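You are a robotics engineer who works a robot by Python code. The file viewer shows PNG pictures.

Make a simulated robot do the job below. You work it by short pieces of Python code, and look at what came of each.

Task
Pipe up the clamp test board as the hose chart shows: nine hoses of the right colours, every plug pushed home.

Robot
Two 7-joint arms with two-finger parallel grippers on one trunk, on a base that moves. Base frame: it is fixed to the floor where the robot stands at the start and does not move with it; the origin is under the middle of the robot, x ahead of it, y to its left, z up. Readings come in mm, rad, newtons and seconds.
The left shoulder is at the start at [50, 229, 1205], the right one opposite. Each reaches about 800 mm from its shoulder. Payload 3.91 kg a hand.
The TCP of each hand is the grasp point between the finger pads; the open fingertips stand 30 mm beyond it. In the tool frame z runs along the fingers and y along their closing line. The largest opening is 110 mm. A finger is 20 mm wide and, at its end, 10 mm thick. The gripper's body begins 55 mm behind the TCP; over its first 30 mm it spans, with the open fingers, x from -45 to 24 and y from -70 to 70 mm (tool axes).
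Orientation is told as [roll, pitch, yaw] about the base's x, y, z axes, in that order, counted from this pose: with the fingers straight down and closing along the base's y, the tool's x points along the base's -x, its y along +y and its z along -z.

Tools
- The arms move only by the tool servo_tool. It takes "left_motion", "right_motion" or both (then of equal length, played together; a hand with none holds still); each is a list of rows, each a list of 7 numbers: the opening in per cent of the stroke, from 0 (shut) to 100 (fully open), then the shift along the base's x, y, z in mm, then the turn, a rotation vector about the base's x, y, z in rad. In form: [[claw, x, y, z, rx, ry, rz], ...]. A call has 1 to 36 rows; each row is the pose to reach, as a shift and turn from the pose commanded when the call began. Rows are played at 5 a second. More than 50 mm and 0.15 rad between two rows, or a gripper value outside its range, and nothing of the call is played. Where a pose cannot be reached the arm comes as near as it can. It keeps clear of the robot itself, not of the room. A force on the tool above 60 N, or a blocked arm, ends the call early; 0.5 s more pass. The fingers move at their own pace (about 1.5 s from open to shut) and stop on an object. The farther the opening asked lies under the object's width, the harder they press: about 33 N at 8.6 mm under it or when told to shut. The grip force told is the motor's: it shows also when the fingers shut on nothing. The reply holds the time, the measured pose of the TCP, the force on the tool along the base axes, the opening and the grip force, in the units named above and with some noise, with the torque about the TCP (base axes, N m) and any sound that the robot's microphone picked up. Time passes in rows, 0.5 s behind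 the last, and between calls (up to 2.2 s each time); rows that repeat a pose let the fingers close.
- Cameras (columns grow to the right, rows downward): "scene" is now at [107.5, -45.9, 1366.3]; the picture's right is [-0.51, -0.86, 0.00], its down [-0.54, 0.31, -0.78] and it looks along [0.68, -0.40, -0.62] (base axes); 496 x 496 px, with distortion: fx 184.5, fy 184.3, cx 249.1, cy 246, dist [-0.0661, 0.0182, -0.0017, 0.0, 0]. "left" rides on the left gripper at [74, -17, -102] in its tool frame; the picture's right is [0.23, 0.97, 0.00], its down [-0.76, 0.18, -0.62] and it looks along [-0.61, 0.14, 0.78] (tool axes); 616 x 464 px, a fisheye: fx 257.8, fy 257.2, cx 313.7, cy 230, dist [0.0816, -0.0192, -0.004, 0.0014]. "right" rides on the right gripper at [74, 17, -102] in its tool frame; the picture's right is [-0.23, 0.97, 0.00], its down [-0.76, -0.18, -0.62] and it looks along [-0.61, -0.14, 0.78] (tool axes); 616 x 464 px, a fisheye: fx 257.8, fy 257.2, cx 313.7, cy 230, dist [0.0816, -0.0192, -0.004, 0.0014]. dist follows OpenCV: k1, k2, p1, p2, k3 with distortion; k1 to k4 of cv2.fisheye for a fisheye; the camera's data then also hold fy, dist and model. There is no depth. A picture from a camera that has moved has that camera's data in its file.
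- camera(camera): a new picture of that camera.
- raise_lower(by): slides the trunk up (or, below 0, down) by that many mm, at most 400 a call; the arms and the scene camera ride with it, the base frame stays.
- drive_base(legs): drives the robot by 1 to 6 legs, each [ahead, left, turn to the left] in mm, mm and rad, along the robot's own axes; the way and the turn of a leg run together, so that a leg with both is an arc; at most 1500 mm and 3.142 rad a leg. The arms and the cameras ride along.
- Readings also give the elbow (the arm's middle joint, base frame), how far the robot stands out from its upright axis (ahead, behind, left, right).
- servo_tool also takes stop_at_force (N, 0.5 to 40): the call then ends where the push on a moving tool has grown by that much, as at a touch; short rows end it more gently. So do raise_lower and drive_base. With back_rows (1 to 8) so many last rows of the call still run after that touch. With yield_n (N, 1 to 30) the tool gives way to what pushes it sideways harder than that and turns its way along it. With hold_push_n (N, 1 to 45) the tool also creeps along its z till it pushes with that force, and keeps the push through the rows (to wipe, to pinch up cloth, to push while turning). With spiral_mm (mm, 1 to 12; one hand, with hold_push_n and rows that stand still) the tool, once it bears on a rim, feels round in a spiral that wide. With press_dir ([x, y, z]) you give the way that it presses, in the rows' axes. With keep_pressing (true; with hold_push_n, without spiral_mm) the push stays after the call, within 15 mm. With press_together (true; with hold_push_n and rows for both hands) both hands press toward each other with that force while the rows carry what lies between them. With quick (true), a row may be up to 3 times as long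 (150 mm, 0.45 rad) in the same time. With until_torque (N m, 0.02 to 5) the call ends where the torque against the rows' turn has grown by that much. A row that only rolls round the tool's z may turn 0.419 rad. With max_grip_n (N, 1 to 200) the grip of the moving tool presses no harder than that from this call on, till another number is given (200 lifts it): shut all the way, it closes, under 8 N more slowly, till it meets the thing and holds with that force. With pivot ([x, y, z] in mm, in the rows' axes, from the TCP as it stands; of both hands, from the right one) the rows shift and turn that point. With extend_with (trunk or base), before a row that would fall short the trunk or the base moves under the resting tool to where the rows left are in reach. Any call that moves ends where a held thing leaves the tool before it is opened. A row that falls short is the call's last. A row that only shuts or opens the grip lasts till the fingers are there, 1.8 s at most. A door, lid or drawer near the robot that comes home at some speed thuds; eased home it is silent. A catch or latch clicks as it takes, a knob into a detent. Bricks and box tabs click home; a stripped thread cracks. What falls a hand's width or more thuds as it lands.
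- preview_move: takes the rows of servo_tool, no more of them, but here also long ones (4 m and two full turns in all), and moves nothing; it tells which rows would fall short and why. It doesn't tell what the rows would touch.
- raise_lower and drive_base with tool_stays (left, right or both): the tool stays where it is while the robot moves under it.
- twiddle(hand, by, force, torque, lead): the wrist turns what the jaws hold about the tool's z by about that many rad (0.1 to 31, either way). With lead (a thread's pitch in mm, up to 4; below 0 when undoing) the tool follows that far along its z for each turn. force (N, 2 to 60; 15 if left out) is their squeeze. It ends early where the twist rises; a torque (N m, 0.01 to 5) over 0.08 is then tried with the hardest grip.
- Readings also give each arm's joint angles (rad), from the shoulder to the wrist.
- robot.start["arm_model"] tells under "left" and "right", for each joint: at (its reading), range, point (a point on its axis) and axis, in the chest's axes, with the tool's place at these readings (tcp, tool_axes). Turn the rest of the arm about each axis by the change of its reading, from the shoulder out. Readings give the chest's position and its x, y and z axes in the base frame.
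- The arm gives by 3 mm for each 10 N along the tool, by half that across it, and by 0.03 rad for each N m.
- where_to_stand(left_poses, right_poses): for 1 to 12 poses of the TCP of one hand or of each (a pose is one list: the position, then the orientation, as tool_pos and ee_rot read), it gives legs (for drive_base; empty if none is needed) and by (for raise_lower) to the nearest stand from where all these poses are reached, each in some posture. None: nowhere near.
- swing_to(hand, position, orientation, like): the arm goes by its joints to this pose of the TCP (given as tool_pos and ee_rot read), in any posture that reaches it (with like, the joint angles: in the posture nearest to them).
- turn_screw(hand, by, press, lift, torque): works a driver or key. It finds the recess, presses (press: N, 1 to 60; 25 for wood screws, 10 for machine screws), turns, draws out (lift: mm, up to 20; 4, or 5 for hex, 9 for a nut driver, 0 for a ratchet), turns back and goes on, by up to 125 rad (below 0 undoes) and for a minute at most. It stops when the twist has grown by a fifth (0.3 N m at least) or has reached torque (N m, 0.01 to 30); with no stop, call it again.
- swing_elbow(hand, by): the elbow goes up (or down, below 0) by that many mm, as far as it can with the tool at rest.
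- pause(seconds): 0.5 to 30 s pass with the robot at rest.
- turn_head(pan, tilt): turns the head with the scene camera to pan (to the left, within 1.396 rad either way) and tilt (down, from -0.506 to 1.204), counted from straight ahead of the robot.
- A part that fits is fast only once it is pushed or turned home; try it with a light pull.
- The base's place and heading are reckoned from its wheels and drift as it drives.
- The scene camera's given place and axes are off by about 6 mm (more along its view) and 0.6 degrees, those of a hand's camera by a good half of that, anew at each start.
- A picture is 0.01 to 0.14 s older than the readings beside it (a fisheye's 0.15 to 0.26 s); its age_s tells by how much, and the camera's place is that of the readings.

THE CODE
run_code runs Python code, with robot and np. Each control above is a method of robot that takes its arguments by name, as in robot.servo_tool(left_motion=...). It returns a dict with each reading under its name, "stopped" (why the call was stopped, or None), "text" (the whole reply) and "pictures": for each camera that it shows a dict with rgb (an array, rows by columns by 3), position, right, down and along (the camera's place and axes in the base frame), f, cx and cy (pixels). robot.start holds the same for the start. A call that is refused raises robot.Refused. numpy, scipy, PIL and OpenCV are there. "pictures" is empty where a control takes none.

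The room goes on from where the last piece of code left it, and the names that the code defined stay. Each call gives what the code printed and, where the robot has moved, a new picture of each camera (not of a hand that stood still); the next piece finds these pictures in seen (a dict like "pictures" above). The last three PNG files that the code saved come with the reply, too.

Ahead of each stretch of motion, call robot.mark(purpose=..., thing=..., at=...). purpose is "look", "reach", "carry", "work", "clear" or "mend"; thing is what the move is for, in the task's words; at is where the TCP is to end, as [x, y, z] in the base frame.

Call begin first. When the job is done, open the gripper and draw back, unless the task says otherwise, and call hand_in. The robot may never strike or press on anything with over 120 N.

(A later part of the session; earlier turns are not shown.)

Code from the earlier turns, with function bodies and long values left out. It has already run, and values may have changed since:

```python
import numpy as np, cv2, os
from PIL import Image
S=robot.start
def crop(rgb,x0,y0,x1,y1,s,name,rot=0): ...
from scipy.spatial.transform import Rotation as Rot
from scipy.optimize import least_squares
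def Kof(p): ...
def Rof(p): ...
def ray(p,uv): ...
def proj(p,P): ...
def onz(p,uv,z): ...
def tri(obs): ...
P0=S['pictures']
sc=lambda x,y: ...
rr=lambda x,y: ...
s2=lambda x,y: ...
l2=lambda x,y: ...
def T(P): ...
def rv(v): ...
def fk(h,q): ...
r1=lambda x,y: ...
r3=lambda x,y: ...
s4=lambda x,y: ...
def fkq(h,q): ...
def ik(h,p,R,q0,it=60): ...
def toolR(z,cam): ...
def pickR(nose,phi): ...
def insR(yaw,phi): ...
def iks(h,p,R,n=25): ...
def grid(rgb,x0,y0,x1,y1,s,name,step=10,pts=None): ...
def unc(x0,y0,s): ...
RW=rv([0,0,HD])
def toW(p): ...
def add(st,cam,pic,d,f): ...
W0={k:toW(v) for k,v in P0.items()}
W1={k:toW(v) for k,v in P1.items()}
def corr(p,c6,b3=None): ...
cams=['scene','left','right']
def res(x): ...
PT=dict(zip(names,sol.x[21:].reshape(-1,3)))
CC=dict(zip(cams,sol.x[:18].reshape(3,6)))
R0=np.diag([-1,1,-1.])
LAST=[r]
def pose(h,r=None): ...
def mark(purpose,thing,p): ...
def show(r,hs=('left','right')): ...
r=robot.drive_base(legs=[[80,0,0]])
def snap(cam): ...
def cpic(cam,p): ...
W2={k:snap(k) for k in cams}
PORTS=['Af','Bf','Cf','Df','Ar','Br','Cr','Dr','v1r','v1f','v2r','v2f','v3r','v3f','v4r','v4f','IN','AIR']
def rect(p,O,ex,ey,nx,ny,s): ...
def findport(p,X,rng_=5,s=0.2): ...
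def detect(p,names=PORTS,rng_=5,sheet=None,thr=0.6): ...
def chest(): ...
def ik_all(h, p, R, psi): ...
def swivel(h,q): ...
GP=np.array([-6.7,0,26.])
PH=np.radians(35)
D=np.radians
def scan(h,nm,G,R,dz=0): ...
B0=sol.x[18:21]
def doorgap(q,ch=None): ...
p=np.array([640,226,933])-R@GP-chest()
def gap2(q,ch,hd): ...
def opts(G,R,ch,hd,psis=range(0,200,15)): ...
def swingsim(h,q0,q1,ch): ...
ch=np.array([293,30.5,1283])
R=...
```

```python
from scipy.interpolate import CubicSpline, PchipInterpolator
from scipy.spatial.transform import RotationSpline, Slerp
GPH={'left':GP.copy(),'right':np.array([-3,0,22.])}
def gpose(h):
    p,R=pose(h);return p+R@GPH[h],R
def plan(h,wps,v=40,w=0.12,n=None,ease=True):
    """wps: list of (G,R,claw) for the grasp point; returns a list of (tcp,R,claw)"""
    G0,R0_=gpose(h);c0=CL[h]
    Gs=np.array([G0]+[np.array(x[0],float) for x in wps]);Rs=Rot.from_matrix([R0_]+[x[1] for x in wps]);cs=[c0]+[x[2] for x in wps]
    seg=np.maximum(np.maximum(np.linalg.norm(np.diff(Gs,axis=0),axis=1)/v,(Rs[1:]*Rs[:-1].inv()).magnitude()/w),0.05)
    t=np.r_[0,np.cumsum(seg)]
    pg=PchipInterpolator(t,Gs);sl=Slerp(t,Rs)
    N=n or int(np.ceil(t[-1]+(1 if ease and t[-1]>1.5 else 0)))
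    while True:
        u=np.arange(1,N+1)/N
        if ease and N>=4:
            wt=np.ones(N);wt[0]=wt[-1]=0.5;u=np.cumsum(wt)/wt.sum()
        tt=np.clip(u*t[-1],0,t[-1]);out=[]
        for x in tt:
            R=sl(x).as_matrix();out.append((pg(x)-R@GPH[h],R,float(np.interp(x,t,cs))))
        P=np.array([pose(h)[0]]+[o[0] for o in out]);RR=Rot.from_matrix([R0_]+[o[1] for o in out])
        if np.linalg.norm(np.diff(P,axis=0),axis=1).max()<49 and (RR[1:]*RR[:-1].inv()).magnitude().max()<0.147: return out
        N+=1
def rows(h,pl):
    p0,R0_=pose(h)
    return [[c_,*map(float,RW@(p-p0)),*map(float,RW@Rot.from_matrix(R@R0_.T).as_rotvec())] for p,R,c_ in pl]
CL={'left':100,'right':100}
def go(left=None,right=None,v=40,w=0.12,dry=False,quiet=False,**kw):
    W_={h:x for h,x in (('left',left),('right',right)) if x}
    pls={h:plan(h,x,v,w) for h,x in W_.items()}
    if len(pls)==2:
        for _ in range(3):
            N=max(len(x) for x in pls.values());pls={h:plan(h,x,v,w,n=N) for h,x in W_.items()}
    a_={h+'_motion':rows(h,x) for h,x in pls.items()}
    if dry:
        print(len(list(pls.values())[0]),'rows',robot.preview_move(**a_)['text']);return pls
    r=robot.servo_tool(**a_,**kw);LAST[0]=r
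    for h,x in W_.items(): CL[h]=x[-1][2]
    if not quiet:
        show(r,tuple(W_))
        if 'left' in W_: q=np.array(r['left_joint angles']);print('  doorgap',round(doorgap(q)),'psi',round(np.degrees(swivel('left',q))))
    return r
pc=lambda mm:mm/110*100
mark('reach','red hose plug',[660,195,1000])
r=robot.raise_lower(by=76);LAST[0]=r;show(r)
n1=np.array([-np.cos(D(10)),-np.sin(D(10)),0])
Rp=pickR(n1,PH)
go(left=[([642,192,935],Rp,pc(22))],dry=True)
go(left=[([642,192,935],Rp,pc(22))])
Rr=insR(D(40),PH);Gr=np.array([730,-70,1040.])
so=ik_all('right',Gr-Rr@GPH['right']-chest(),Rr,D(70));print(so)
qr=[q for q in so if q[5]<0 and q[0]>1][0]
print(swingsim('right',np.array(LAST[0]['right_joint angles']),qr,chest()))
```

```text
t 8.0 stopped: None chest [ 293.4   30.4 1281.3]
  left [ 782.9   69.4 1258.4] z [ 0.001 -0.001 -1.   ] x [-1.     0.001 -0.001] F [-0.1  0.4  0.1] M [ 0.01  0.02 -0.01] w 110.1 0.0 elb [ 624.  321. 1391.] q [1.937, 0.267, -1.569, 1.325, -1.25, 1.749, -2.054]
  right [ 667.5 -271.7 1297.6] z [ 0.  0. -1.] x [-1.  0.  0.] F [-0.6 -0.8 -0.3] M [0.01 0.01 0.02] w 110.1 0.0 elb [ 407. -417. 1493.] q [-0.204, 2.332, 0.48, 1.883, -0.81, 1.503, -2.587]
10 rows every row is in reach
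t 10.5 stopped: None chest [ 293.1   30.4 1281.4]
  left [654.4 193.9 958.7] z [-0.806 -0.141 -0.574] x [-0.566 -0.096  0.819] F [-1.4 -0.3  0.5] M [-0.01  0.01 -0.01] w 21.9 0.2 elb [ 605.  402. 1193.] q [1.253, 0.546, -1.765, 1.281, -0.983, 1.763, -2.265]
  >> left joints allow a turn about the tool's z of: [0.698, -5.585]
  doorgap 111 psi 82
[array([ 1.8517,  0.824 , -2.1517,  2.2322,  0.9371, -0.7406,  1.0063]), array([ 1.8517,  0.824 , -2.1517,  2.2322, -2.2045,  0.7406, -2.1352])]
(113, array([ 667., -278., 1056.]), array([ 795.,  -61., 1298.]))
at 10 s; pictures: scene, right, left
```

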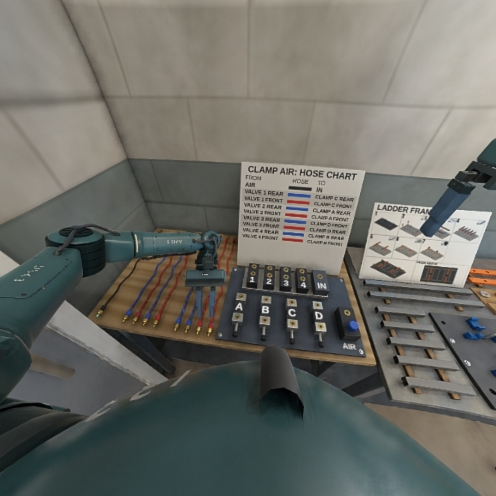

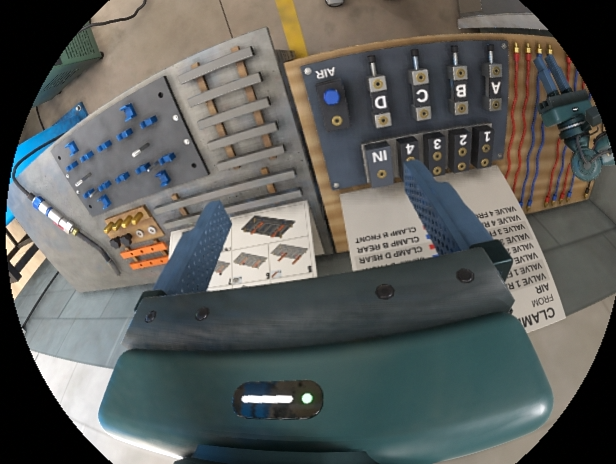

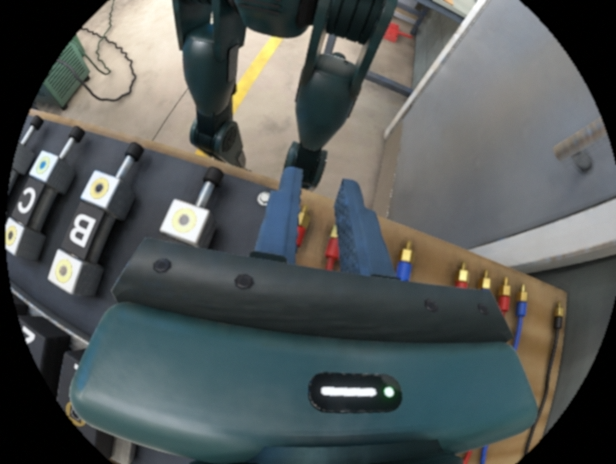

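```python
W3={k:snap(k) for k in cams}
def swing(h,G,R,like):
    p=RW@(np.array(G,float)-R@GPH[h]);e=Rot.from_matrix(RW@R@R0).as_euler('xyz')
    r=robot.swing_to(hand=h,position=[float(x) for x in p],orientation=[float(x) for x in e],like=[float(x) for x in like]);LAST[0]=r;show(r);return r
mark('reach','free plug of the red hose',Gr-Rr@GPH['right'])
r=swing('right',Gr,Rr,qr)
W4={k:snap(k) for k in cams}
def findport(p,X,rng_=5,s=0.2):
    n=int((12+rng_)/s)*2+1
    im=rect(p,X,[0,-1,0],[-1,0,0],n,n,s).astype(np.float32)
    yel=(im[...,0]+im[...,1])/2-im[...,2]
    m=int(12/s);gx,gy=np.meshgrid(np.arange(-m,m+1)*s,np.arange(-m,m+1)*s);rr_=np.hypot(gx,gy)
    t=cv2.GaussianBlur(((rr_>3)&(rr_<10)).astype(np.float32),(0,0),1/s)
    c1=cv2.matchTemplate(yel,t,cv2.TM_CCOEFF_NORMED)
    m2=int(6/s);t2=t[m-m2:m+m2+1,m-m2:m+m2+1]
    c2=cv2.matchTemplate(im[...,0].copy(),t2,cv2.TM_CCOEFF_NORMED)[m-m2:-(m-m2),m-m2:-(m-m2)]
    cc=(c1+c2)/2
    j,i=np.unravel_index(cc.argmax(),cc.shape);k=(cc.shape[0]-1)/2
    Y=np.array(X)+np.array([-(j-k)*s,-(i-k)*s,0])
    return proj(p,Y),cc.max(),Y,im.astype(np.uint8),(i+m,j+m)
sh=[]
VIEWS=[]
for cam,p in [('left',W3['left']),('right',W3['right']),('right',W4['right']),('scene',W3['scene'])]:
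    VIEWS.append((cam,p,detect(cpic(cam,p),rng_=7,sheet=sh,thr=0.7)))
Image.fromarray(np.vstack(sh)).save('a.png')
```

```text
t 15.2 stopped: None chest [ 294.1   30.2 1285.7]
  left [655.7 194.9 957.9] z [-0.807 -0.144 -0.573] x [-0.564 -0.097  0.82 ] F [ 0.2 -0.5 -0.1] M [ 0.01 -0.02 -0.01] w 21.9 0.1 elb [ 603.  398. 1198.] q [1.253, 0.541, -1.78, 1.269, -0.979, 1.754, -2.279]
  right [ 719.1  -79.8 1056.1] z [ 0.441  0.366 -0.82 ] x [-0.628 -0.527 -0.573] F [ 0.  -0.8  0.3] M [ 0.01 -0.03  0.01] w 110.1 0.1 elb [ 560. -422. 1315.] q [1.766, 0.848, -2.068, 2.229, 0.927, -0.789, 0.967]
at 15 s; pictures: scene, right, a.png
```

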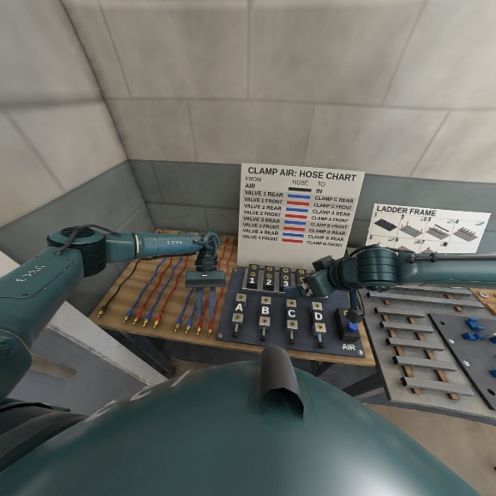

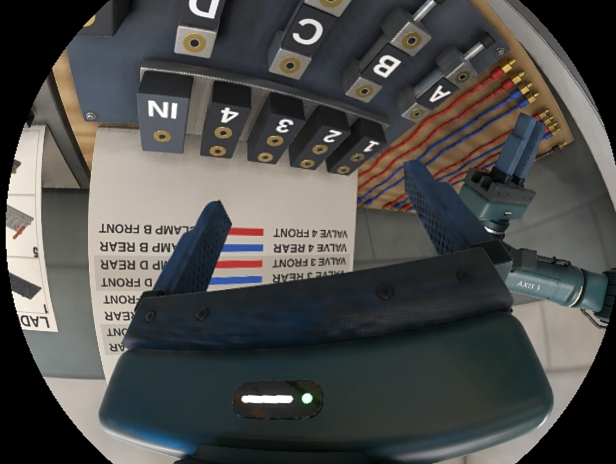

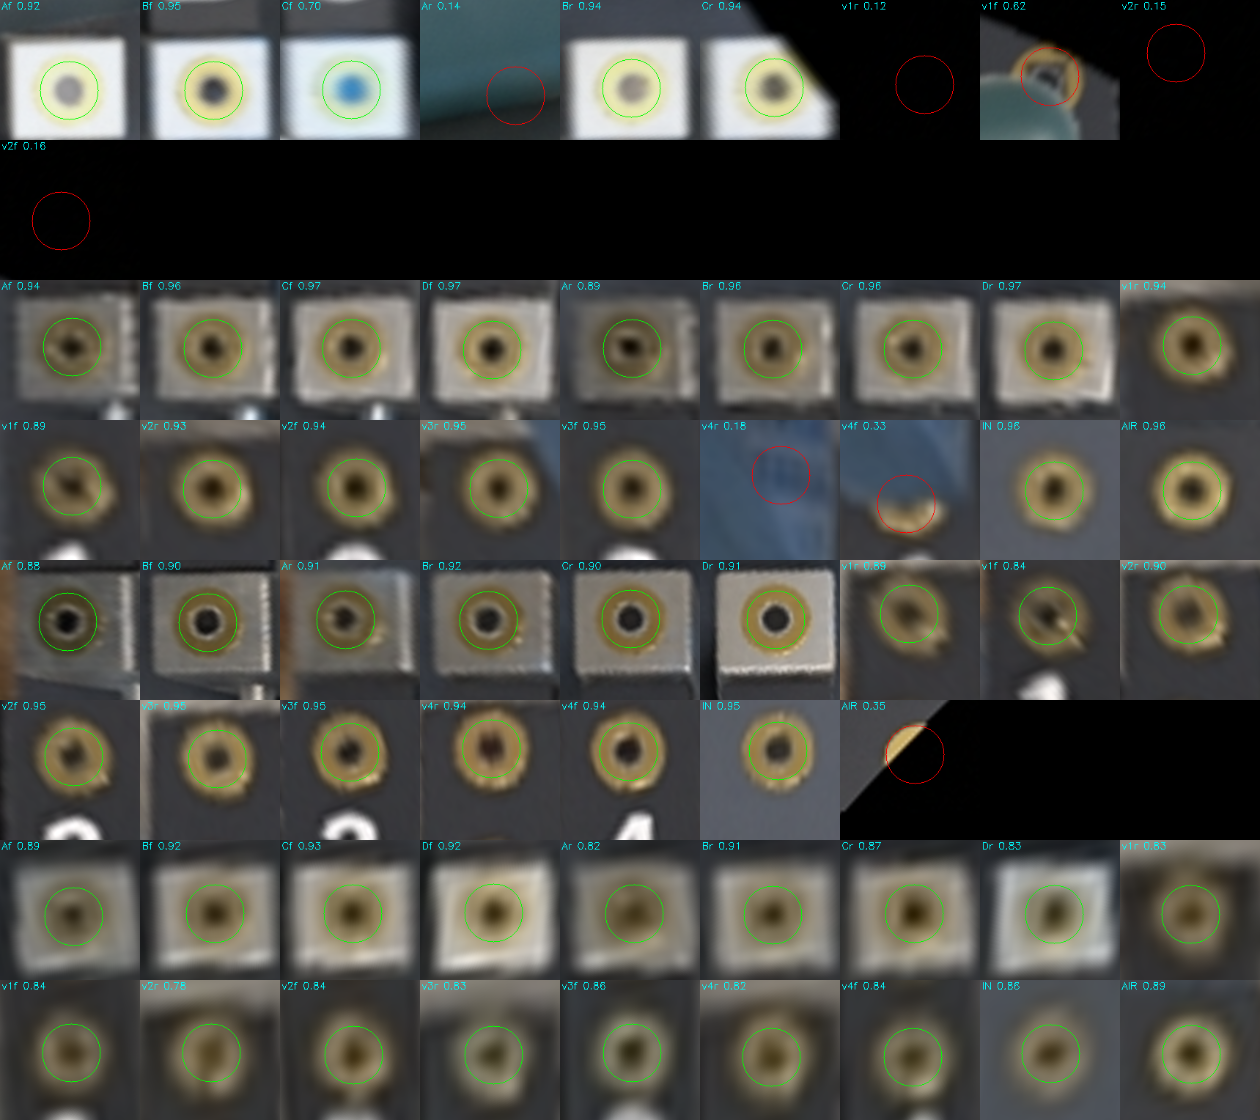

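```python
VW=[]  # (stand, cam, pic, det)
for cam in cams: VW.append((1,cam,W1[cam],detect(cpic(cam,W1[cam]),thr=0.8)))
for cam in cams: VW.append((2,cam,W2[cam],detect(cpic(cam,W2[cam]),thr=0.8)))
for cam,p,d in VIEWS: VW.append((2,cam,p,d))
VW.append((0,'right',W0['right'],detect(corr(W0['right'],CC['right'],B0),thr=0.8)))
VW.append((0,'left',W0['left'],detect(corr(W0['left'],CC['left'],B0),thr=0.8)))
def cls(n): return 0 if n[0] in 'ABCD' and n!='AIR' else (2 if n=='AIR' else 1)
BB={0:B0.copy(),1:np.zeros(3)}
def bundle(VW,verbose=True):
    global PT,CC
    nv=len(VW);nP=len(PORTS);cl=np.array([cls(n) for n in PORTS])
    idx=[[PORTS.index(n) for n in v[3]] for v in VW];uvs=[np.array(list(v[3].values())).reshape(-1,2) for v in VW]
    def un(x): return x[:18].reshape(3,6),x[18:24].reshape(2,3),np.c_[x[24:24+2*nP].reshape(-1,2),x[24+2*nP:27+2*nP][cl]],x[27+2*nP:].reshape(-1,6)
    def f(x):
        C,B,X,E=un(x);o=[]
        for k,(st,cam,p,d) in enumerate(VW):
            if not len(idx[k]): continue
            q=corr(p,C[cams.index(cam)]+E[k],B[st] if st<2 else None)
            o.append(((proj(q,X[idx[k]])-uvs[k])/0.2).ravel())
        return np.r_[np.concatenate(o),(C/np.array([[5,5,8,.01,.01,.01],[2.5,2.5,4,.006,.006,.006],[2.5,2.5,4,.006,.006,.006]])).ravel(),(B/[5,5,.01]).ravel(),(E/[.4,.4,.4,.001,.001,.001]).ravel()]
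    x0=np.r_[np.array([CC[c] for c in cams]).ravel(),BB[0],BB[1],np.array([PT[n][:2] for n in PORTS]).ravel(),PT['Af'][2],PT['v1f'][2],PT['AIR'][2],np.zeros(6*nv)]
    s=least_squares(f,x0,loss='soft_l1',x_scale='jac')
    C,B,X,E=un(s.x);sd=np.sqrt(np.diag(np.linalg.inv(s.jac.T@s.jac)))
    CC=dict(zip(cams,C));BB[0],BB[1]=B
    for n,x in zip(PORTS,X): PT[n]=x
    if verbose:
        print('rms px',np.sqrt(np.mean(s.fun**2))*.2);print(C);print(sd[:18].reshape(3,6));print(B);print('sd port',sd[24:26],sd[24+2*nP:27+2*nP]);print(np.abs(E).max(0))
        print({n:PT[n].round(1).tolist() for n in PORTS})
bundle(VW)
pl=cpic('left',W3['left'])
grid(W3['left']['rgb'],240,150,440,300,6,'a.png')
im=rect(pl,[640,390,853],[0,-1,0],[-1,0,0],1400,330,1/3);Image.fromarray(im).save('b.png')
im2=rect(cpic('left',W2['left']),[640,390,853],[0,-1,0],[-1,0,0],1400,330,1/3)
im3=rect(cpic('right',W2['right']),[640,390,853],[0,-1,0],[-1,0,0],1400,330,1/3)
im4=rect(cpic('right',W4['right']),[640,390,853],[0,-1,0],[-1,0,0],1400,330,1/3)
Image.fromarray(np.vstack([im,im2,im3,im4])).save('b.png')
```

```text
rms px 0.08679371799622683
[[ 1.7349 -3.6574 -3.3616  0.0026  0.0227 -0.0055]
 [-4.4555  2.8107 -1.3361 -0.0064 -0.0039  0.0054]
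 [ 0.667  -0.0476 -3.9569 -0.0001 -0.0052  0.0028]]
[[1.9837 1.9429 1.3058 0.0029 0.0034 0.0023]
 [1.4546 1.0229 0.8994 0.0023 0.002  0.0023]
 [1.3231 0.9781 0.7681 0.0019 0.0021 0.0021]]
[[-2.6173 -0.4301  0.007 ]
 [-0.7659  1.2832 -0.0015]]
sd port [1.0894 1.2892] [1.0365 1.0398 1.0745]
[0.8303 0.3262 0.2574 0.0015 0.0018 0.0012]
{'Af': [669.5, 103.3, 896.0], 'Bf': [670.7, 18.4, 896.0], 'Cf': [671.8, -66.5, 896.0], 'Df': [672.9, -151.4, 896.0], 'Ar': [742.4, 104.3, 896.0], 'Br': [743.6, 19.3, 896.0], 'Cr': [744.8, -65.7, 896.0], 'Dr': [745.8, -150.6, 896.0], 'v1r': [869.8, 75.7, 912.2], 'v1f': [834.9, 75.4, 912.2], 'v2r': [870.5, 15.8, 912.2], 'v2f': [835.4, 15.3, 912.2], 'v3r': [871.3, -44.2, 912.2], 'v3f': [836.3, -44.6, 912.2], 'v4r': [872.2, -104.2, 912.2], 'v4f': [837.0, -104.6, 912.2], 'IN': [855.9, -169.3, 912.2], 'AIR': [727.1, -240.9, 901.6]}
at 15 s; pictures: a.png, b.png
```

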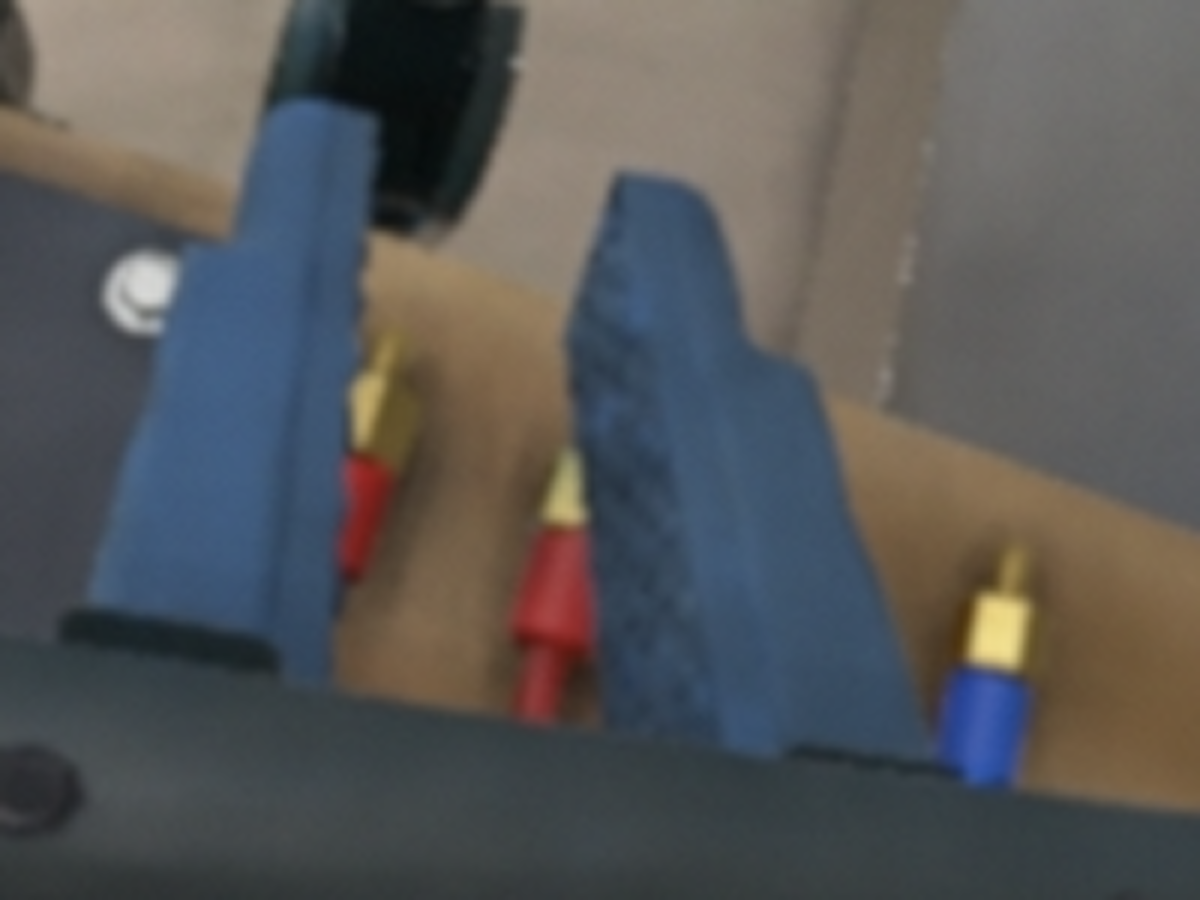

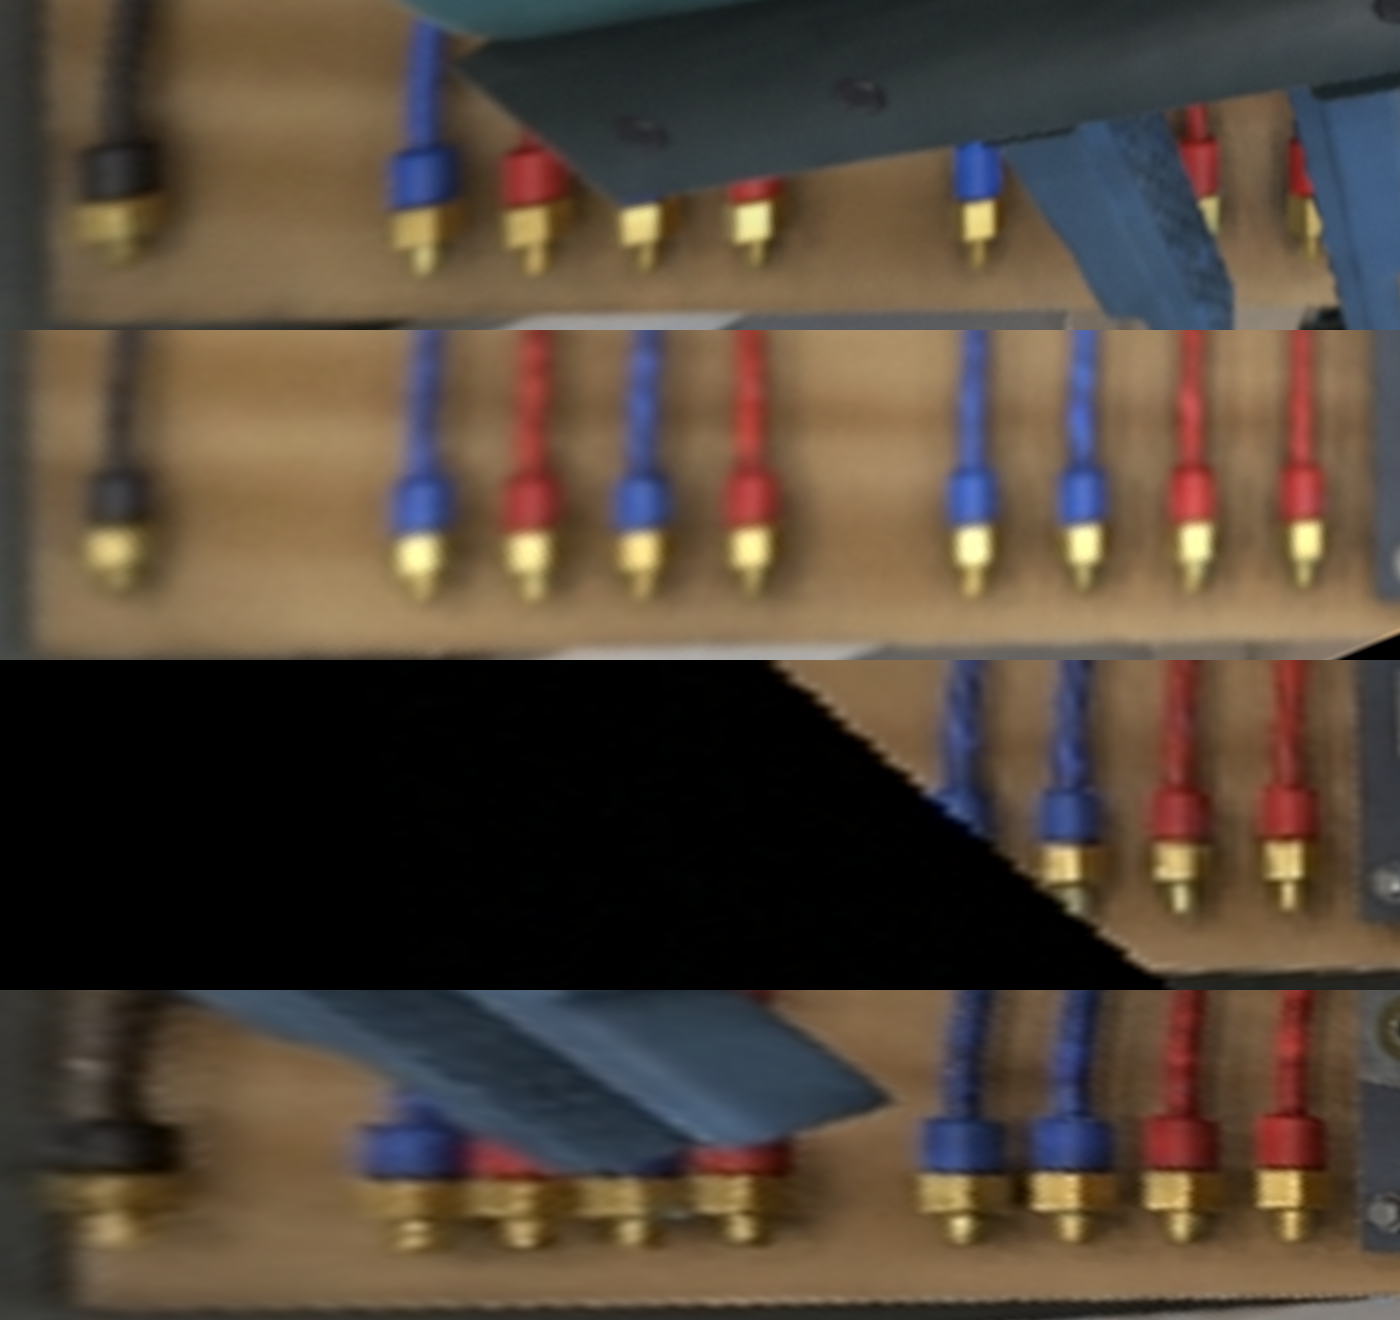

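```python
def rp(x,y): return np.array([640-(y-164.5)/3,390-(x-699.5)/3,853])
vs=[cpic('left',W3['left']),cpic('left',W2['left']),cpic('right',W2['right']),cpic('right',W4['right'])]
for nm,pk in [('p1',{0:(1310,250),1:(1303,583-330),2:(1288,905-660),3:(1290,1232-990)}),('p2',{1:(1193,585-330),2:(1181,907-660),3:(1181,1232-990)}),('p4',{0:(978,260),1:(972,590-330),3:(962,1232-990)}),('p5',{0:(757,260),1:(752,590-330),3:(740,1235-990)})]:
    print(nm,tri([(vs[k],proj(vs[k],rp(*xy))) for k,xy in pk.items()]))
def toolcam(h,corrected=True):
    s=-1 if h=='left' else 1
    p=dict(P0[h]);q=toW(p);pp,RR=pose(h,S)
    return q,pp,RR
CAMT={}
for h in ['left','right']:
    # nominal camera in the tool frame
    L=[]
    for rr__,pic in ([(S,W0[h]),(LAST[0],W4[h])]):
        pp,RR=pose(h,rr__);L.append((RR.T@(pic['position']-pp),RR.T@Rof(pic)));print(h,L[-1][0],L[-1][1].T.ravel())
def intool(h,pic):
    """picture with its camera given in the tool frame (calibrated)"""
    s=1 if h=='left' else -1
    q=dict(pic);q['position']=np.array([74,-17*s,-102.])
    return q
grid(W4['right']['rgb'],130,140,520,320,3,'a.png')
grid(W2['left']['rgb'],130,140,520,320,3,'b.png')
```

```text
p1 (array([613.18  , 186.6779, 858.9803]), [array([ 0.6, -0.6]), array([-0.4,  0.7]), array([-0.5,  0.1]), array([1. , 0.2])])
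p2 (array([612.5061, 223.1074, 858.359 ]), [array([-0.4,  0.8]), array([-0.3,  0.1]), array([ 1.3, -0.1])])
p4 (array([611.5547, 294.2451, 859.0155]), [array([0. , 0.9]), array([-1.1,  0.7]), array([ 1.7, -0.1])])
p5 (array([611.1142, 366.6477, 858.6835]), [array([0.3, 0.7]), array([-1. ,  0.4]), array([ 1.2, -0.1])])
left [  73.1     -18.0066 -103.2642] [ 0.2282  0.9736 -0.0017 -0.7618  0.1774 -0.6231 -0.6063  0.1435  0.7821]
left [  75.0947  -17.5376 -102.4803] [ 0.2274  0.9738 -0.002  -0.7616  0.1765 -0.6236 -0.6068  0.1434  0.7818]
right [  74.5018   16.5    -101.7255] [-0.2267  0.974  -0.001  -0.7607 -0.1777 -0.6243 -0.6082 -0.1408  0.7812]
right [  73.7004   16.7558 -102.6808] [-0.2277  0.9737 -0.0007 -0.7603 -0.1782 -0.6247 -0.6084 -0.1418  0.7809]
at 15 s; pictures: a.png, b.png
```

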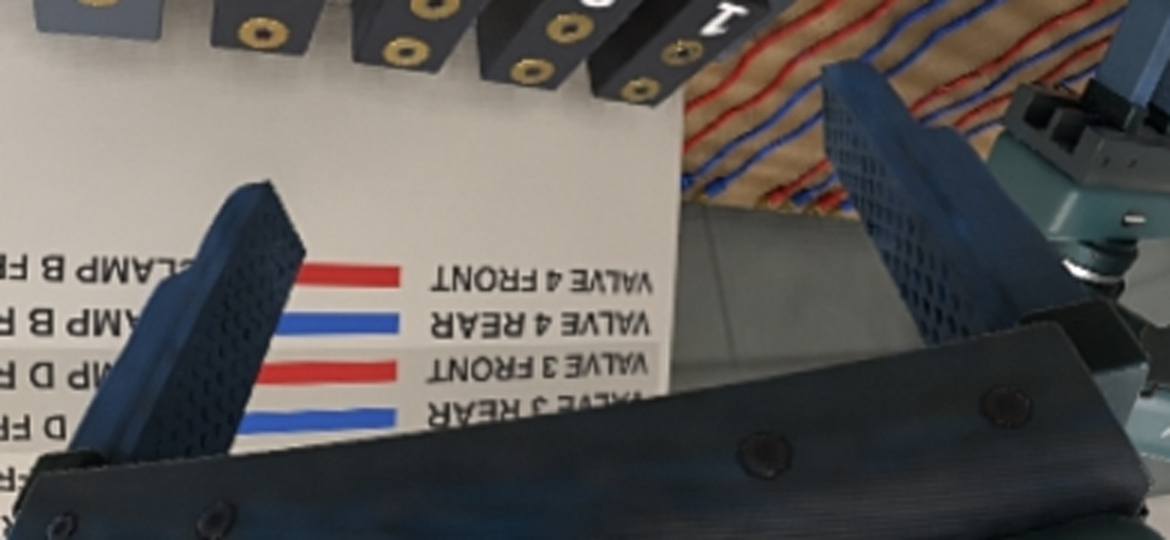

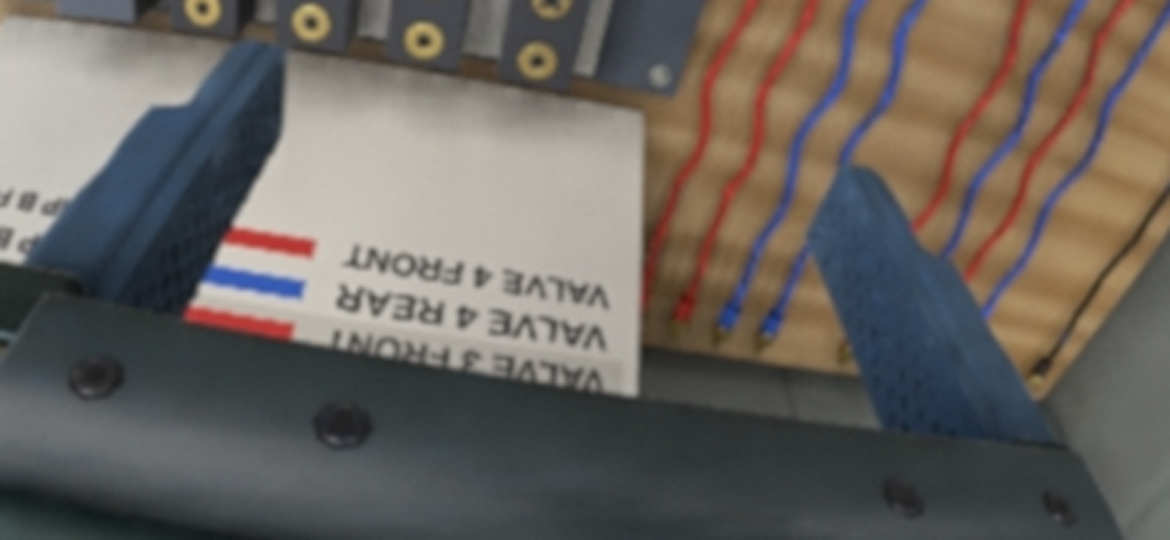

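```python
def camtool(h):
    s=1 if h=='left' else -1
    al=np.array([-74,17*s,95.]);al=np.array([-0.6072,0.1420*s,0.7818]);al/=np.linalg.norm(al)
    rt=np.array([0.2277*s,0.9737,0]);rt-=al*(rt@al);rt/=np.linalg.norm(rt)
    return np.array([74,-17*s,-102.]),np.array([rt,np.cross(al,rt),al]).T
def intool(h,pic,C=None):
    t,R=camtool(h);q=dict(pic);q['position']=t;q['right'],q['down'],q['along']=R.T
    return corr(q,CC[h] if C is None else C)
u3=unc(130,140,3);u6=unc(240,150,6)
FO=[('right',(10,-55,30),u3(269,180)),('right',(-10,-55,30),u3(306,252)),('right',(10,55,30),u3(822,67)),('right',(-10,55,30),u3(826,152)),
    ('left',(10,-55,30),u3(284,46)),('left',(-10,-55,30),u3(281,130)),('left',(10,55,30),u3(845,165)),('left',(-10,55,30),u3(806,240)),
    ('left',(10,-11,30),u6(380,118)),('left',(10,11,30),u6(618,172)),('left',(-10,11,30),u6(566,335))]
for h,X,uv in FO:
    print(h,X,np.round(uv,1),(proj(intool(h,W2[h]),X)-uv).round(1),(proj(intool(h,W2[h],np.zeros(6)),X)-uv).round(1))
for i in range(4):
    x=robot.camera(camera='left');print([k for k in x if k not in('text',)],x['pictures']['left']['position'],x['pictures']['left']['along'])
print(x['text'])
```

```text
right (10, -55, 30) [219.3 199.7] [ 6.2 -2.3] [ 3.7 -3.5]
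right (-10, -55, 30) [231.7 223.7] [ 6.1 -1.7] [ 4.  -2.1]
right (10, 55, 30) [403.7 162. ] [-0.1 -2.4] [ 2.2 -3.9]
right (-10, 55, 30) [405.  190.3] [ 0.  -1.3] [ 2. -2.]
left (10, -55, 30) [224.3 155. ] [ 6.2 -2.6] [-2.8  3.1]
left (-10, -55, 30) [223.3 183. ] [ 5.6 -0.3] [-3.   5.3]
left (10, 55, 30) [411.3 194.7] [-0.3 -4.7] [-7.   1.5]
left (-10, 55, 30) [398.3 219.7] [ 0.2 -4.4] [-6.6  1.9]
left (10, -11, 30) [302.9 169.2] [ 3.9 -2.9] [-4.8  3. ]
left (10, 11, 30) [342.6 178.2] [ 1.4 -4.1] [-6.7  1.9]
left (-10, 11, 30) [333.9 205.4] [ 0.9 -3.2] [-7.   2.9]
['stopped', 'taken', 'pictures'] [ 638.3 -339.8 1078.2] [-0.17    0.2774 -0.9456]
['stopped', 'taken', 'pictures'] [ 638.3 -339.8 1078.2] [-0.17    0.2774 -0.9456]
['stopped', 'taken', 'pictures'] [ 638.3 -339.8 1078.2] [-0.17    0.2774 -0.9456]
['stopped', 'taken', 'pictures'] [ 638.3 -339.8 1078.2] [-0.17    0.2774 -0.9456]
taken
at 15 s; pictures: none, as the robot has not moved
```

```python
FO=[(h,np.array(X,float),np.array(uv)) for h,X,uv in FO]
FP=np.array([0.5,28.5,0.,10.])
def bundle(VW,verbose=True,extra=None):
    global PT,CC,FP
    nv=len(VW);nP=len(PORTS);cl=np.array([cls(n) for n in PORTS])
    idx=[[PORTS.index(n) for n in v[3]] for v in VW];uvs=[np.array(list(v[3].values())).reshape(-1,2) for v in VW]
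    def un(x): return x[:18].reshape(3,6),x[18:24].reshape(2,3),np.c_[x[24:24+2*nP].reshape(-1,2),x[24+2*nP:27+2*nP][cl]],x[27+2*nP:-4].reshape(-1,6),x[-4:]
    def f(x):
        C,B,X,E,F=un(x);o=[]
        for k,(st,cam,p,d) in enumerate(VW):
            if not len(idx[k]): continue
            q=corr(p,C[cams.index(cam)]+E[k],B[st] if st<2 else None)
            o.append(((proj(q,X[idx[k]])-uvs[k])/0.2).ravel())
        it={h:intool(h,W2[h],C[cams.index(h)]) for h in ('left','right')}
        for h,Y,uv in FO: o.append((proj(it[h],[np.sign(Y[0])*F[3]+F[2],Y[1]+np.sign(Y[1])*F[0],F[1]])-uv)/0.6)
        return np.r_[np.concatenate(o),(C/np.array([[5,5,8,.015,.015,.015],[2.5,2.5,4,.006,.006,.006],[2.5,2.5,4,.006,.006,.006]])).ravel(),(B/[5,5,.01]).ravel(),(E/[.4,.4,.4,.001,.001,.001]).ravel(),(F-[0,30,0,10])/[1,2,.2,.5]]
    x0=np.r_[np.array([CC[c] for c in cams]).ravel(),BB[0],BB[1],np.array([PT[n][:2] for n in PORTS]).ravel(),PT['Af'][2],PT['v1f'][2],PT['AIR'][2],np.zeros(6*nv),FP]
    s=least_squares(f,x0,loss='soft_l1',x_scale='jac')
    C,B,X,E,FP=un(s.x);sd=np.sqrt(np.diag(np.linalg.inv(s.jac.T@s.jac)))
    CC=dict(zip(cams,C));BB[0],BB[1]=B
    for n,x in zip(PORTS,X): PT[n]=x
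    if verbose:
        print('rms px',np.sqrt(np.mean(s.fun**2))*.2,'FP',FP);print(C);print(sd[:18].reshape(3,6));print(B);print('sd port',sd[24:26],sd[24+2*nP:27+2*nP]);print(np.abs(E).max(0))
        print({n:PT[n].round(1).tolist() for n in PORTS})
bundle(VW)
for h,Y,uv in FO: print(h,Y,(proj(intool(h,W2[h]),[np.sign(Y[0])*FP[3]+FP[2],Y[1]+np.sign(Y[1])*FP[0],FP[1]])-uv).round(1))
uvp={nm:{k:proj(vs[k],rp(*xy)) for k,xy in pk.items()} for nm,pk in [('p1',{0:(1310,250),1:(1303,583-330),2:(1288,905-660),3:(1290,1232-990)}),('p2',{1:(1193,585-330),2:(1181,907-660),3:(1181,1232-990)}),('p4',{0:(978,260),1:(972,590-330),3:(962,1232-990)}),('p5',{0:(757,260),1:(752,590-330),3:(740,1235-990)})]}
vs2=[cpic('left',W3['left']),cpic('left',W2['left']),cpic('right',W2['right']),cpic('right',W4['right'])]
for nm,pk in uvp.items(): print(nm,tri([(vs2[k],uv) for k,uv in pk.items()]))
def topview(p,O,nx=600,ny=400,s=0.25,step=10):
    im=rect(p,O,[0,-1,0],[-1,0,0],nx,ny,s).copy()
    for Y in np.arange(np.ceil((O[1]-nx*s/2)/step)*step,O[1]+nx*s/2,step):
        x=int(round((O[1]-Y)/s+(nx-1)/2));cv2.line(im,(x,0),(x,8),(0,255,0),1);cv2.putText(im,'%d'%Y,(x-12,20),0,.35,(0,255,0),1)
        for X in np.arange(np.ceil((O[0]-ny*s/2)/step)*step,O[0]+ny*s/2,step):
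            y=int(round((O[0]-X)/s+(ny-1)/2));cv2.circle(im,(x,y),1,(0,255,0),-1)
            if x<step/s+1: cv2.putText(im,'%d'%X,(0,y+4),0,.35,(0,255,0),1)
    return im
Image.fromarray(np.vstack([np.hstack([topview(vs2[0],[645,225,858.5]),topview(vs2[1],[645,225,858.5])]),np.hstack([topview(vs2[2],[645,225,858.5]),topview(vs2[3],[645,225,858.5])])])).save('a.png')
```

```text
rms px 0.0960657511468908 FP [ 0.8137 27.2299  0.0612  9.6071]
[[ 1.2596 -2.9484 -2.5003  0.0028  0.0202 -0.0086]
 [-2.9923  2.2074 -0.7656 -0.0062 -0.0018  0.0018]
 [ 2.4026 -0.0274 -2.8462  0.0001 -0.0026 -0.0005]]
[[1.7954 1.8484 1.0535 0.003  0.003  0.0018]
 [0.2995 0.5614 0.6326 0.0019 0.0016 0.0013]
 [0.299  0.6092 0.5814 0.0017 0.0014 0.0013]]
[[-2.0895 -1.7072  0.0068]
 [-0.6504  1.1862 -0.0017]]
sd port [0.6337 0.4406] [0.6715 0.7457 0.8109]
[0.5079 0.3789 0.6737 0.0016 0.0023 0.0026]
{'Af': [668.8, 104.5, 896.1], 'Bf': [670.3, 19.8, 896.1], 'Cf': [671.7, -65.0, 896.1], 'Df': [673.2, -149.7, 896.1], 'Ar': [741.5, 105.7, 896.1], 'Br': [743.0, 21.0, 896.1], 'Cr': [744.6, -63.8, 896.1], 'Dr': [746.0, -148.6, 896.1], 'v1r': [868.7, 77.7, 912.3], 'v1f': [833.9, 77.2, 912.3], 'v2r': [869.6, 17.9, 912.3], 'v2f': [834.7, 17.3, 912.3], 'v3r': [870.7, -41.9, 912.3], 'v3f': [835.8, -42.4, 912.3], 'v4r': [871.8, -101.8, 912.3], 'v4f': [836.8, -102.3, 912.3], 'IN': [855.8, -166.8, 912.3], 'AIR': [727.6, -238.8, 901.8]}
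right [ 10. -55.  30.] [0.2 0.3]
right [-10. -55.  30.] [0.1 0.3]
right [10. 55. 30.] [ 0.  -0.5]
right [-10.  55.  30.] [-0.1  0.1]
left [ 10. -55.  30.] [0.3 0.2]
left [-10. -55.  30.] [0.  1.8]
left [10. 55. 30.] [-0.3 -0.4]
left [-10.  55.  30.] [ 0.3 -0.9]
left [ 10. -11.  30.] [-0.8  0.2]
left [10. 11. 30.] [ 0.3 -0.2]
left [-10.  11.  30.] [-0.1 -0.1]
p1 (array([612.1845, 187.7912, 858.6479]), [array([-0.1, -0.3]), array([-0. ,  0.8]), array([-0.6,  0. ]), array([1.2, 0.1])])
p2 (array([611.537 , 223.4518, 858.5416]), [array([-0.4,  0.8]), array([-0.4,  0.1]), array([ 1.4, -0. ])])
p4 (array([610.095 , 295.4119, 858.5096]), [array([-0.8,  1.1]), array([-0.7,  0.9]), array([ 1.9, -0.1])])
p5 (array([609.3988, 367.8383, 858.1674]), [array([-0.6,  0.8]), array([-0.6,  0.6]), array([ 1.4, -0. ])])
at 15 s; pictures: a.png
```

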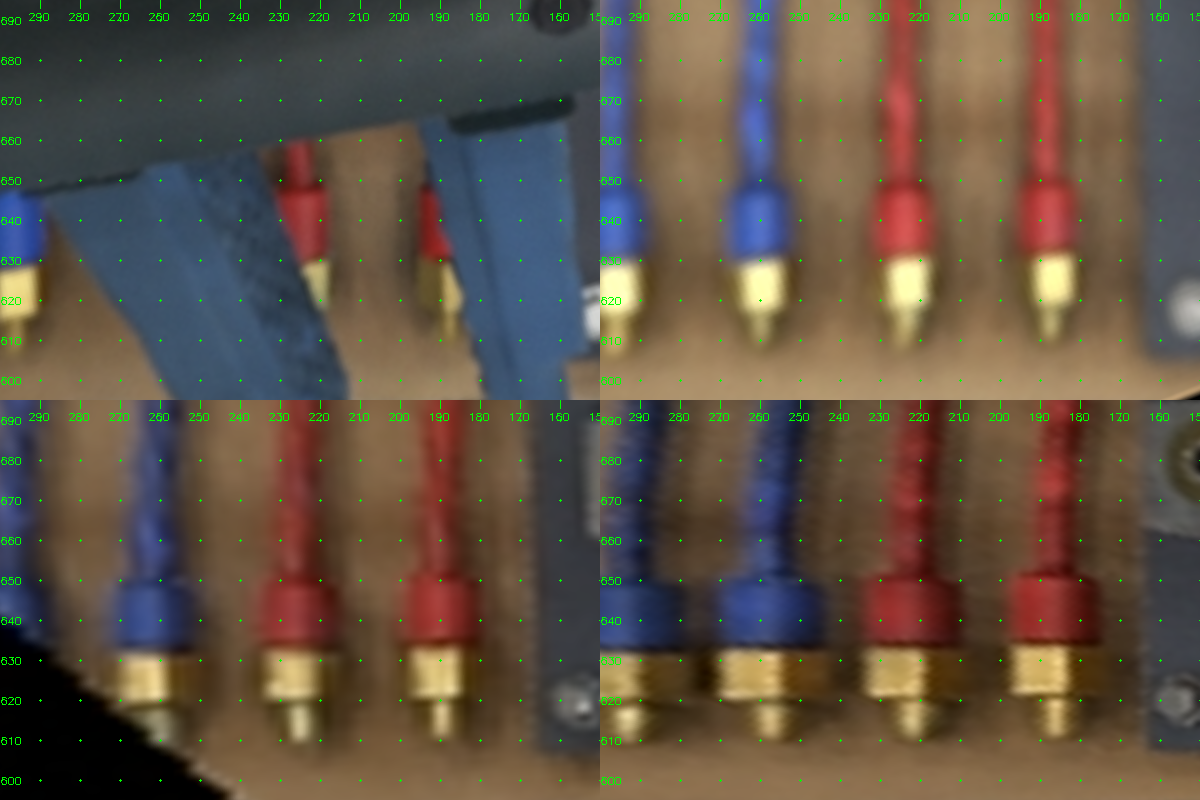

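```python
def campose(h,pic):
    t,Rc=camtool(h);R=Rof(pic)@Rc.T;return pic['position']-R@t,R
_pc={}
def pose(h,r=None):
    if r is None or r is LAST[0]:
        key=(h,id(LAST[0]),LAST[0]['clock'])
        if key not in _pc:
            pics=LAST[0].get('pictures') or {}
            _pc[key]=campose(h,toW(pics[h]) if h in pics else snap(h))
        return _pc[key]
    return RW.T@np.array(r[h+'_tool_pos'],float), RW.T@Rot.from_euler('xyz',r[h+'_ee_rot']).as_matrix()@R0
for h in ('left','right'): print(pose(h)[0],RW.T@np.array(LAST[0][h+'_tool_pos']),fkq(h,LAST[0][h+'_joint angles'])[0]@rv([0,0,0.002]).T+chest())
n1=np.array([-np.cos(D(5)),-np.sin(D(5)),0]);Rp=pickR(n1,PH)
mark('reach','red hose plug',np.array([640,188,858])-Rp@GP)
r=go(left=[([641,188.5,872],Rp,pc(20))],v=25)
print(gpose('left')[0],list(r['pictures']))
p=cpic('left',snap('left'))
Image.fromarray(topview(p,[640,190,858.5],700,500,0.15)).save('a.png')
G,R=gpose('left')
pr=cpic('right',snap('right'))
tp=pose('left')[0]
pts=[tp+R@np.array([x,y,27.2]) for x in (-10,10) for y in (-10.8,10.8)]
uv=proj(pr,G).astype(int);print(uv)
grid(pr['rgb'],uv[0]-70,max(0,uv[1]-50),uv[0]+70,uv[1]+90,6,'b.png',pts=proj(pr,pts))
```

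```text
[655.4731 194.5018 959.1085] [655.6674 194.895  957.9   ] [655.2194 196.1347 958.3338]
[ 719.1976  -79.9778 1057.0052] [ 719.123   -79.7643 1056.1   ] [ 719.7104  -78.2564 1056.6871]
t 17.1 stopped: None chest [ 294.    30.1 1285.7]
  left [660.1 186.  892.6] z [-0.818 -0.072 -0.571] x [-0.569 -0.053  0.821] F [ 0.   0.4 -0.2] M [-0.03  0.    0.02] w 20.0 0.1 elb [ 610.  355. 1159.] q [1.141, 0.379, -1.813, 1.004, -1.075, 1.763, -2.459]
  >> left joints allow a turn about the tool's z of: [0.524, -5.585]
  doorgap 150 psi 81
[642.6998 184.4707 872.2736] []
[499  79]
at 17 s; pictures: scene, left, a.png, b.png
```

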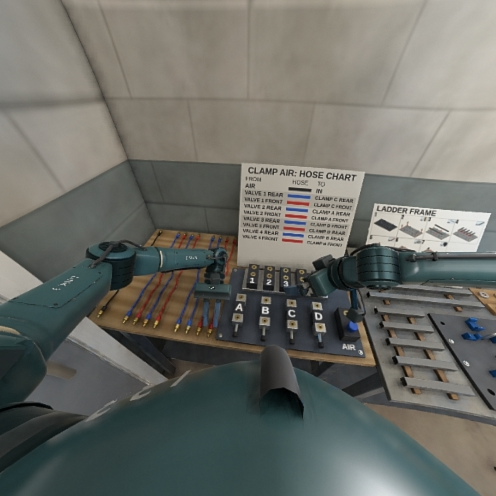

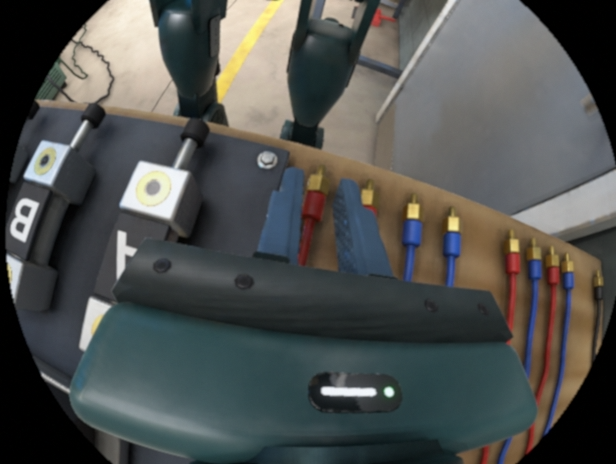

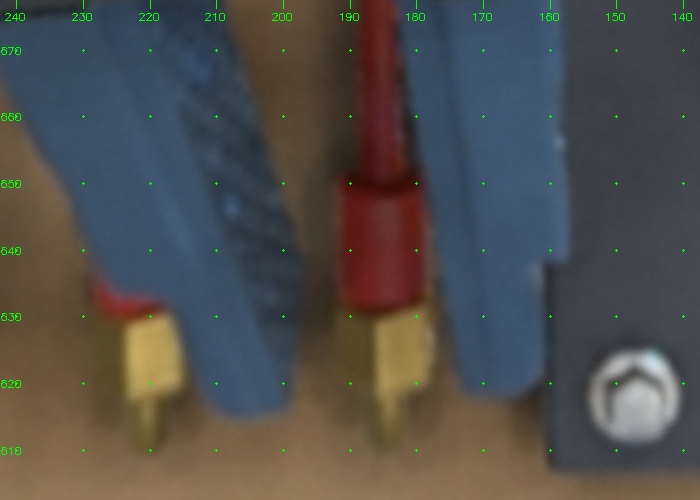

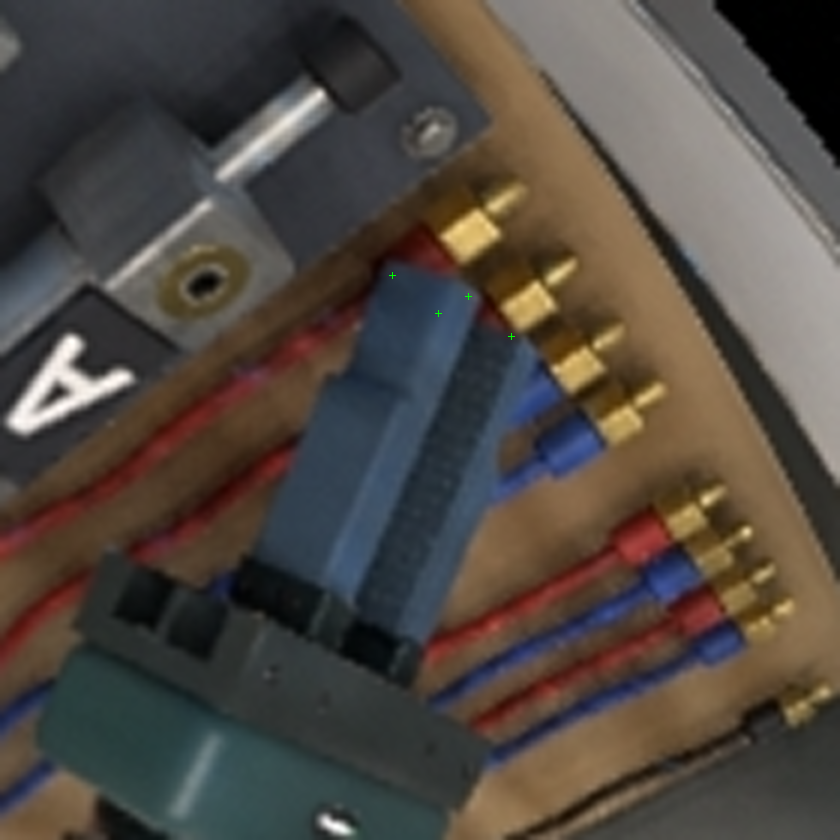

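```python
for i in range(2):
    q=snap('left');pp,RR=campose('left',q);print(pp+RR@GP,q['age_s'])
    d=detect(cpic('left',q),['Af','Bf','Cf'],thr=0.7)
    print({n:(onz(cpic('left',q),uv,PT[n][2])-PT[n]).round(1) for n,uv in d.items()})
    if i==0: r=robot.pause(seconds=0.5);LAST[0]=r;show(r);print(r['robot x, y, heading'],r['chest axes'])
for cam in ('right','scene'):
    q=snap(cam);d=detect(cpic(cam,q),thr=0.8);print(cam,np.median([onz(cpic(cam,q),uv,PT[n][2])-PT[n] for n,uv in d.items()],0),len(d))
```

```text
[642.6998 184.4707 872.2736] 0.191
{'Af': array([ 1.2, -2. ,  0. ]), 'Bf': array([ 1., -1.,  0.])}
t 17.6 stopped: None chest [ 293.9   30.2 1285.7]
  left [660.  185.9 892.6] z [-0.817 -0.072 -0.572] x [-0.569 -0.053  0.821] F [0.2 0.2 0. ] M [ 0.    0.01 -0.01] w 20.0 0.1 elb [ 610.  355. 1159.] q [1.141, 0.379, -1.813, 1.004, -1.075, 1.761, -2.459]
  right [ 719.1  -78.3 1058.1] z [ 0.441  0.368 -0.819] x [-0.625 -0.528 -0.574] F [ 0.7 -0.3  0.1] M [-0.05 -0.02 -0.04] w 110.1 0.0 elb [ 561. -418. 1319.] q [1.772, 0.852, -2.066, 2.232, 0.935, -0.789, 0.962]
[235.3, -175.2, -0.746] [[0.7323, -0.681, 0.0], [0.681, 0.7323, 0.0], [0.0, 0.0, 1.0]]
[642.5736 184.3375 872.265 ] 0.203
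{'Af': array([ 1. , -1.4,  0. ]), 'Bf': array([ 1., -1.,  0.])}
right [-2.   0.8  0. ] 15
scene [ 0.4 -0.2  0. ] 13
at 18 s; pictures: scene
```

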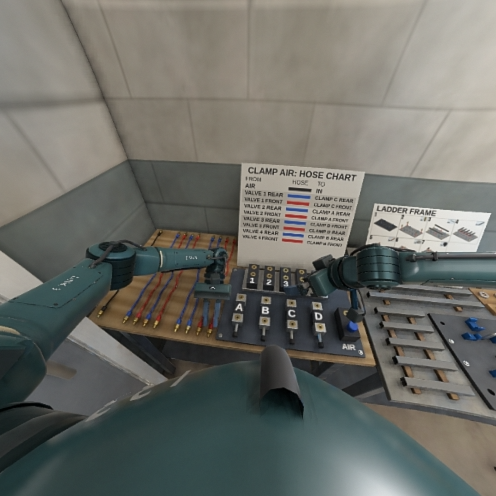

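```python
for cam in cams:
    q=snap(cam);d=detect(cpic(cam,q),thr=0.8)
    if cam=='right': VW=[v for v in VW if v[2] is not W4['right']]
    VW.append((2,cam,q,d))
G,R=gpose('left')
r=go(left=[([G[0]-2.5,G[1]+0.3,861],R,pc(20)),([G[0]-2.5,G[1]+0.3,852],R,pc(20))],v=3,stop_at_force=3)
print(gpose('left')[0])
p=cpic('left',snap('left'))
Image.fromarray(topview(p,[640,190,858.5],700,500,0.15)).save('a.png')
```

```text
t 19.7 stopped: stopped in row 8 (left hand): the force on the tool changed by as much as was asked; the commanded pose now lies on the row's line, as far along as the tool got chest [ 293.9   30.1 1285.6]
  left [656.9 190.7 877.7] z [-0.817 -0.07  -0.572] x [-0.57  -0.053  0.82 ] F [-0.  -1.   0.2] M [-0.01  0.    0.04] w 20.0 0.0 elb [ 606.  348. 1150.] q [1.114, 0.36, -1.819, 0.958, -1.091, 1.751, -2.491]
  >> left joints allow a turn about the tool's z of: [0.524, -5.585]
  >> stopped in row 8 (left hand): the force on the tool changed by as much as was asked; the commanded pose now lies on the row's line, as far along as the tool got
  doorgap 153 psi 80
[639.515  189.2296 857.3512]
at 20 s; pictures: scene, left, a.png
```

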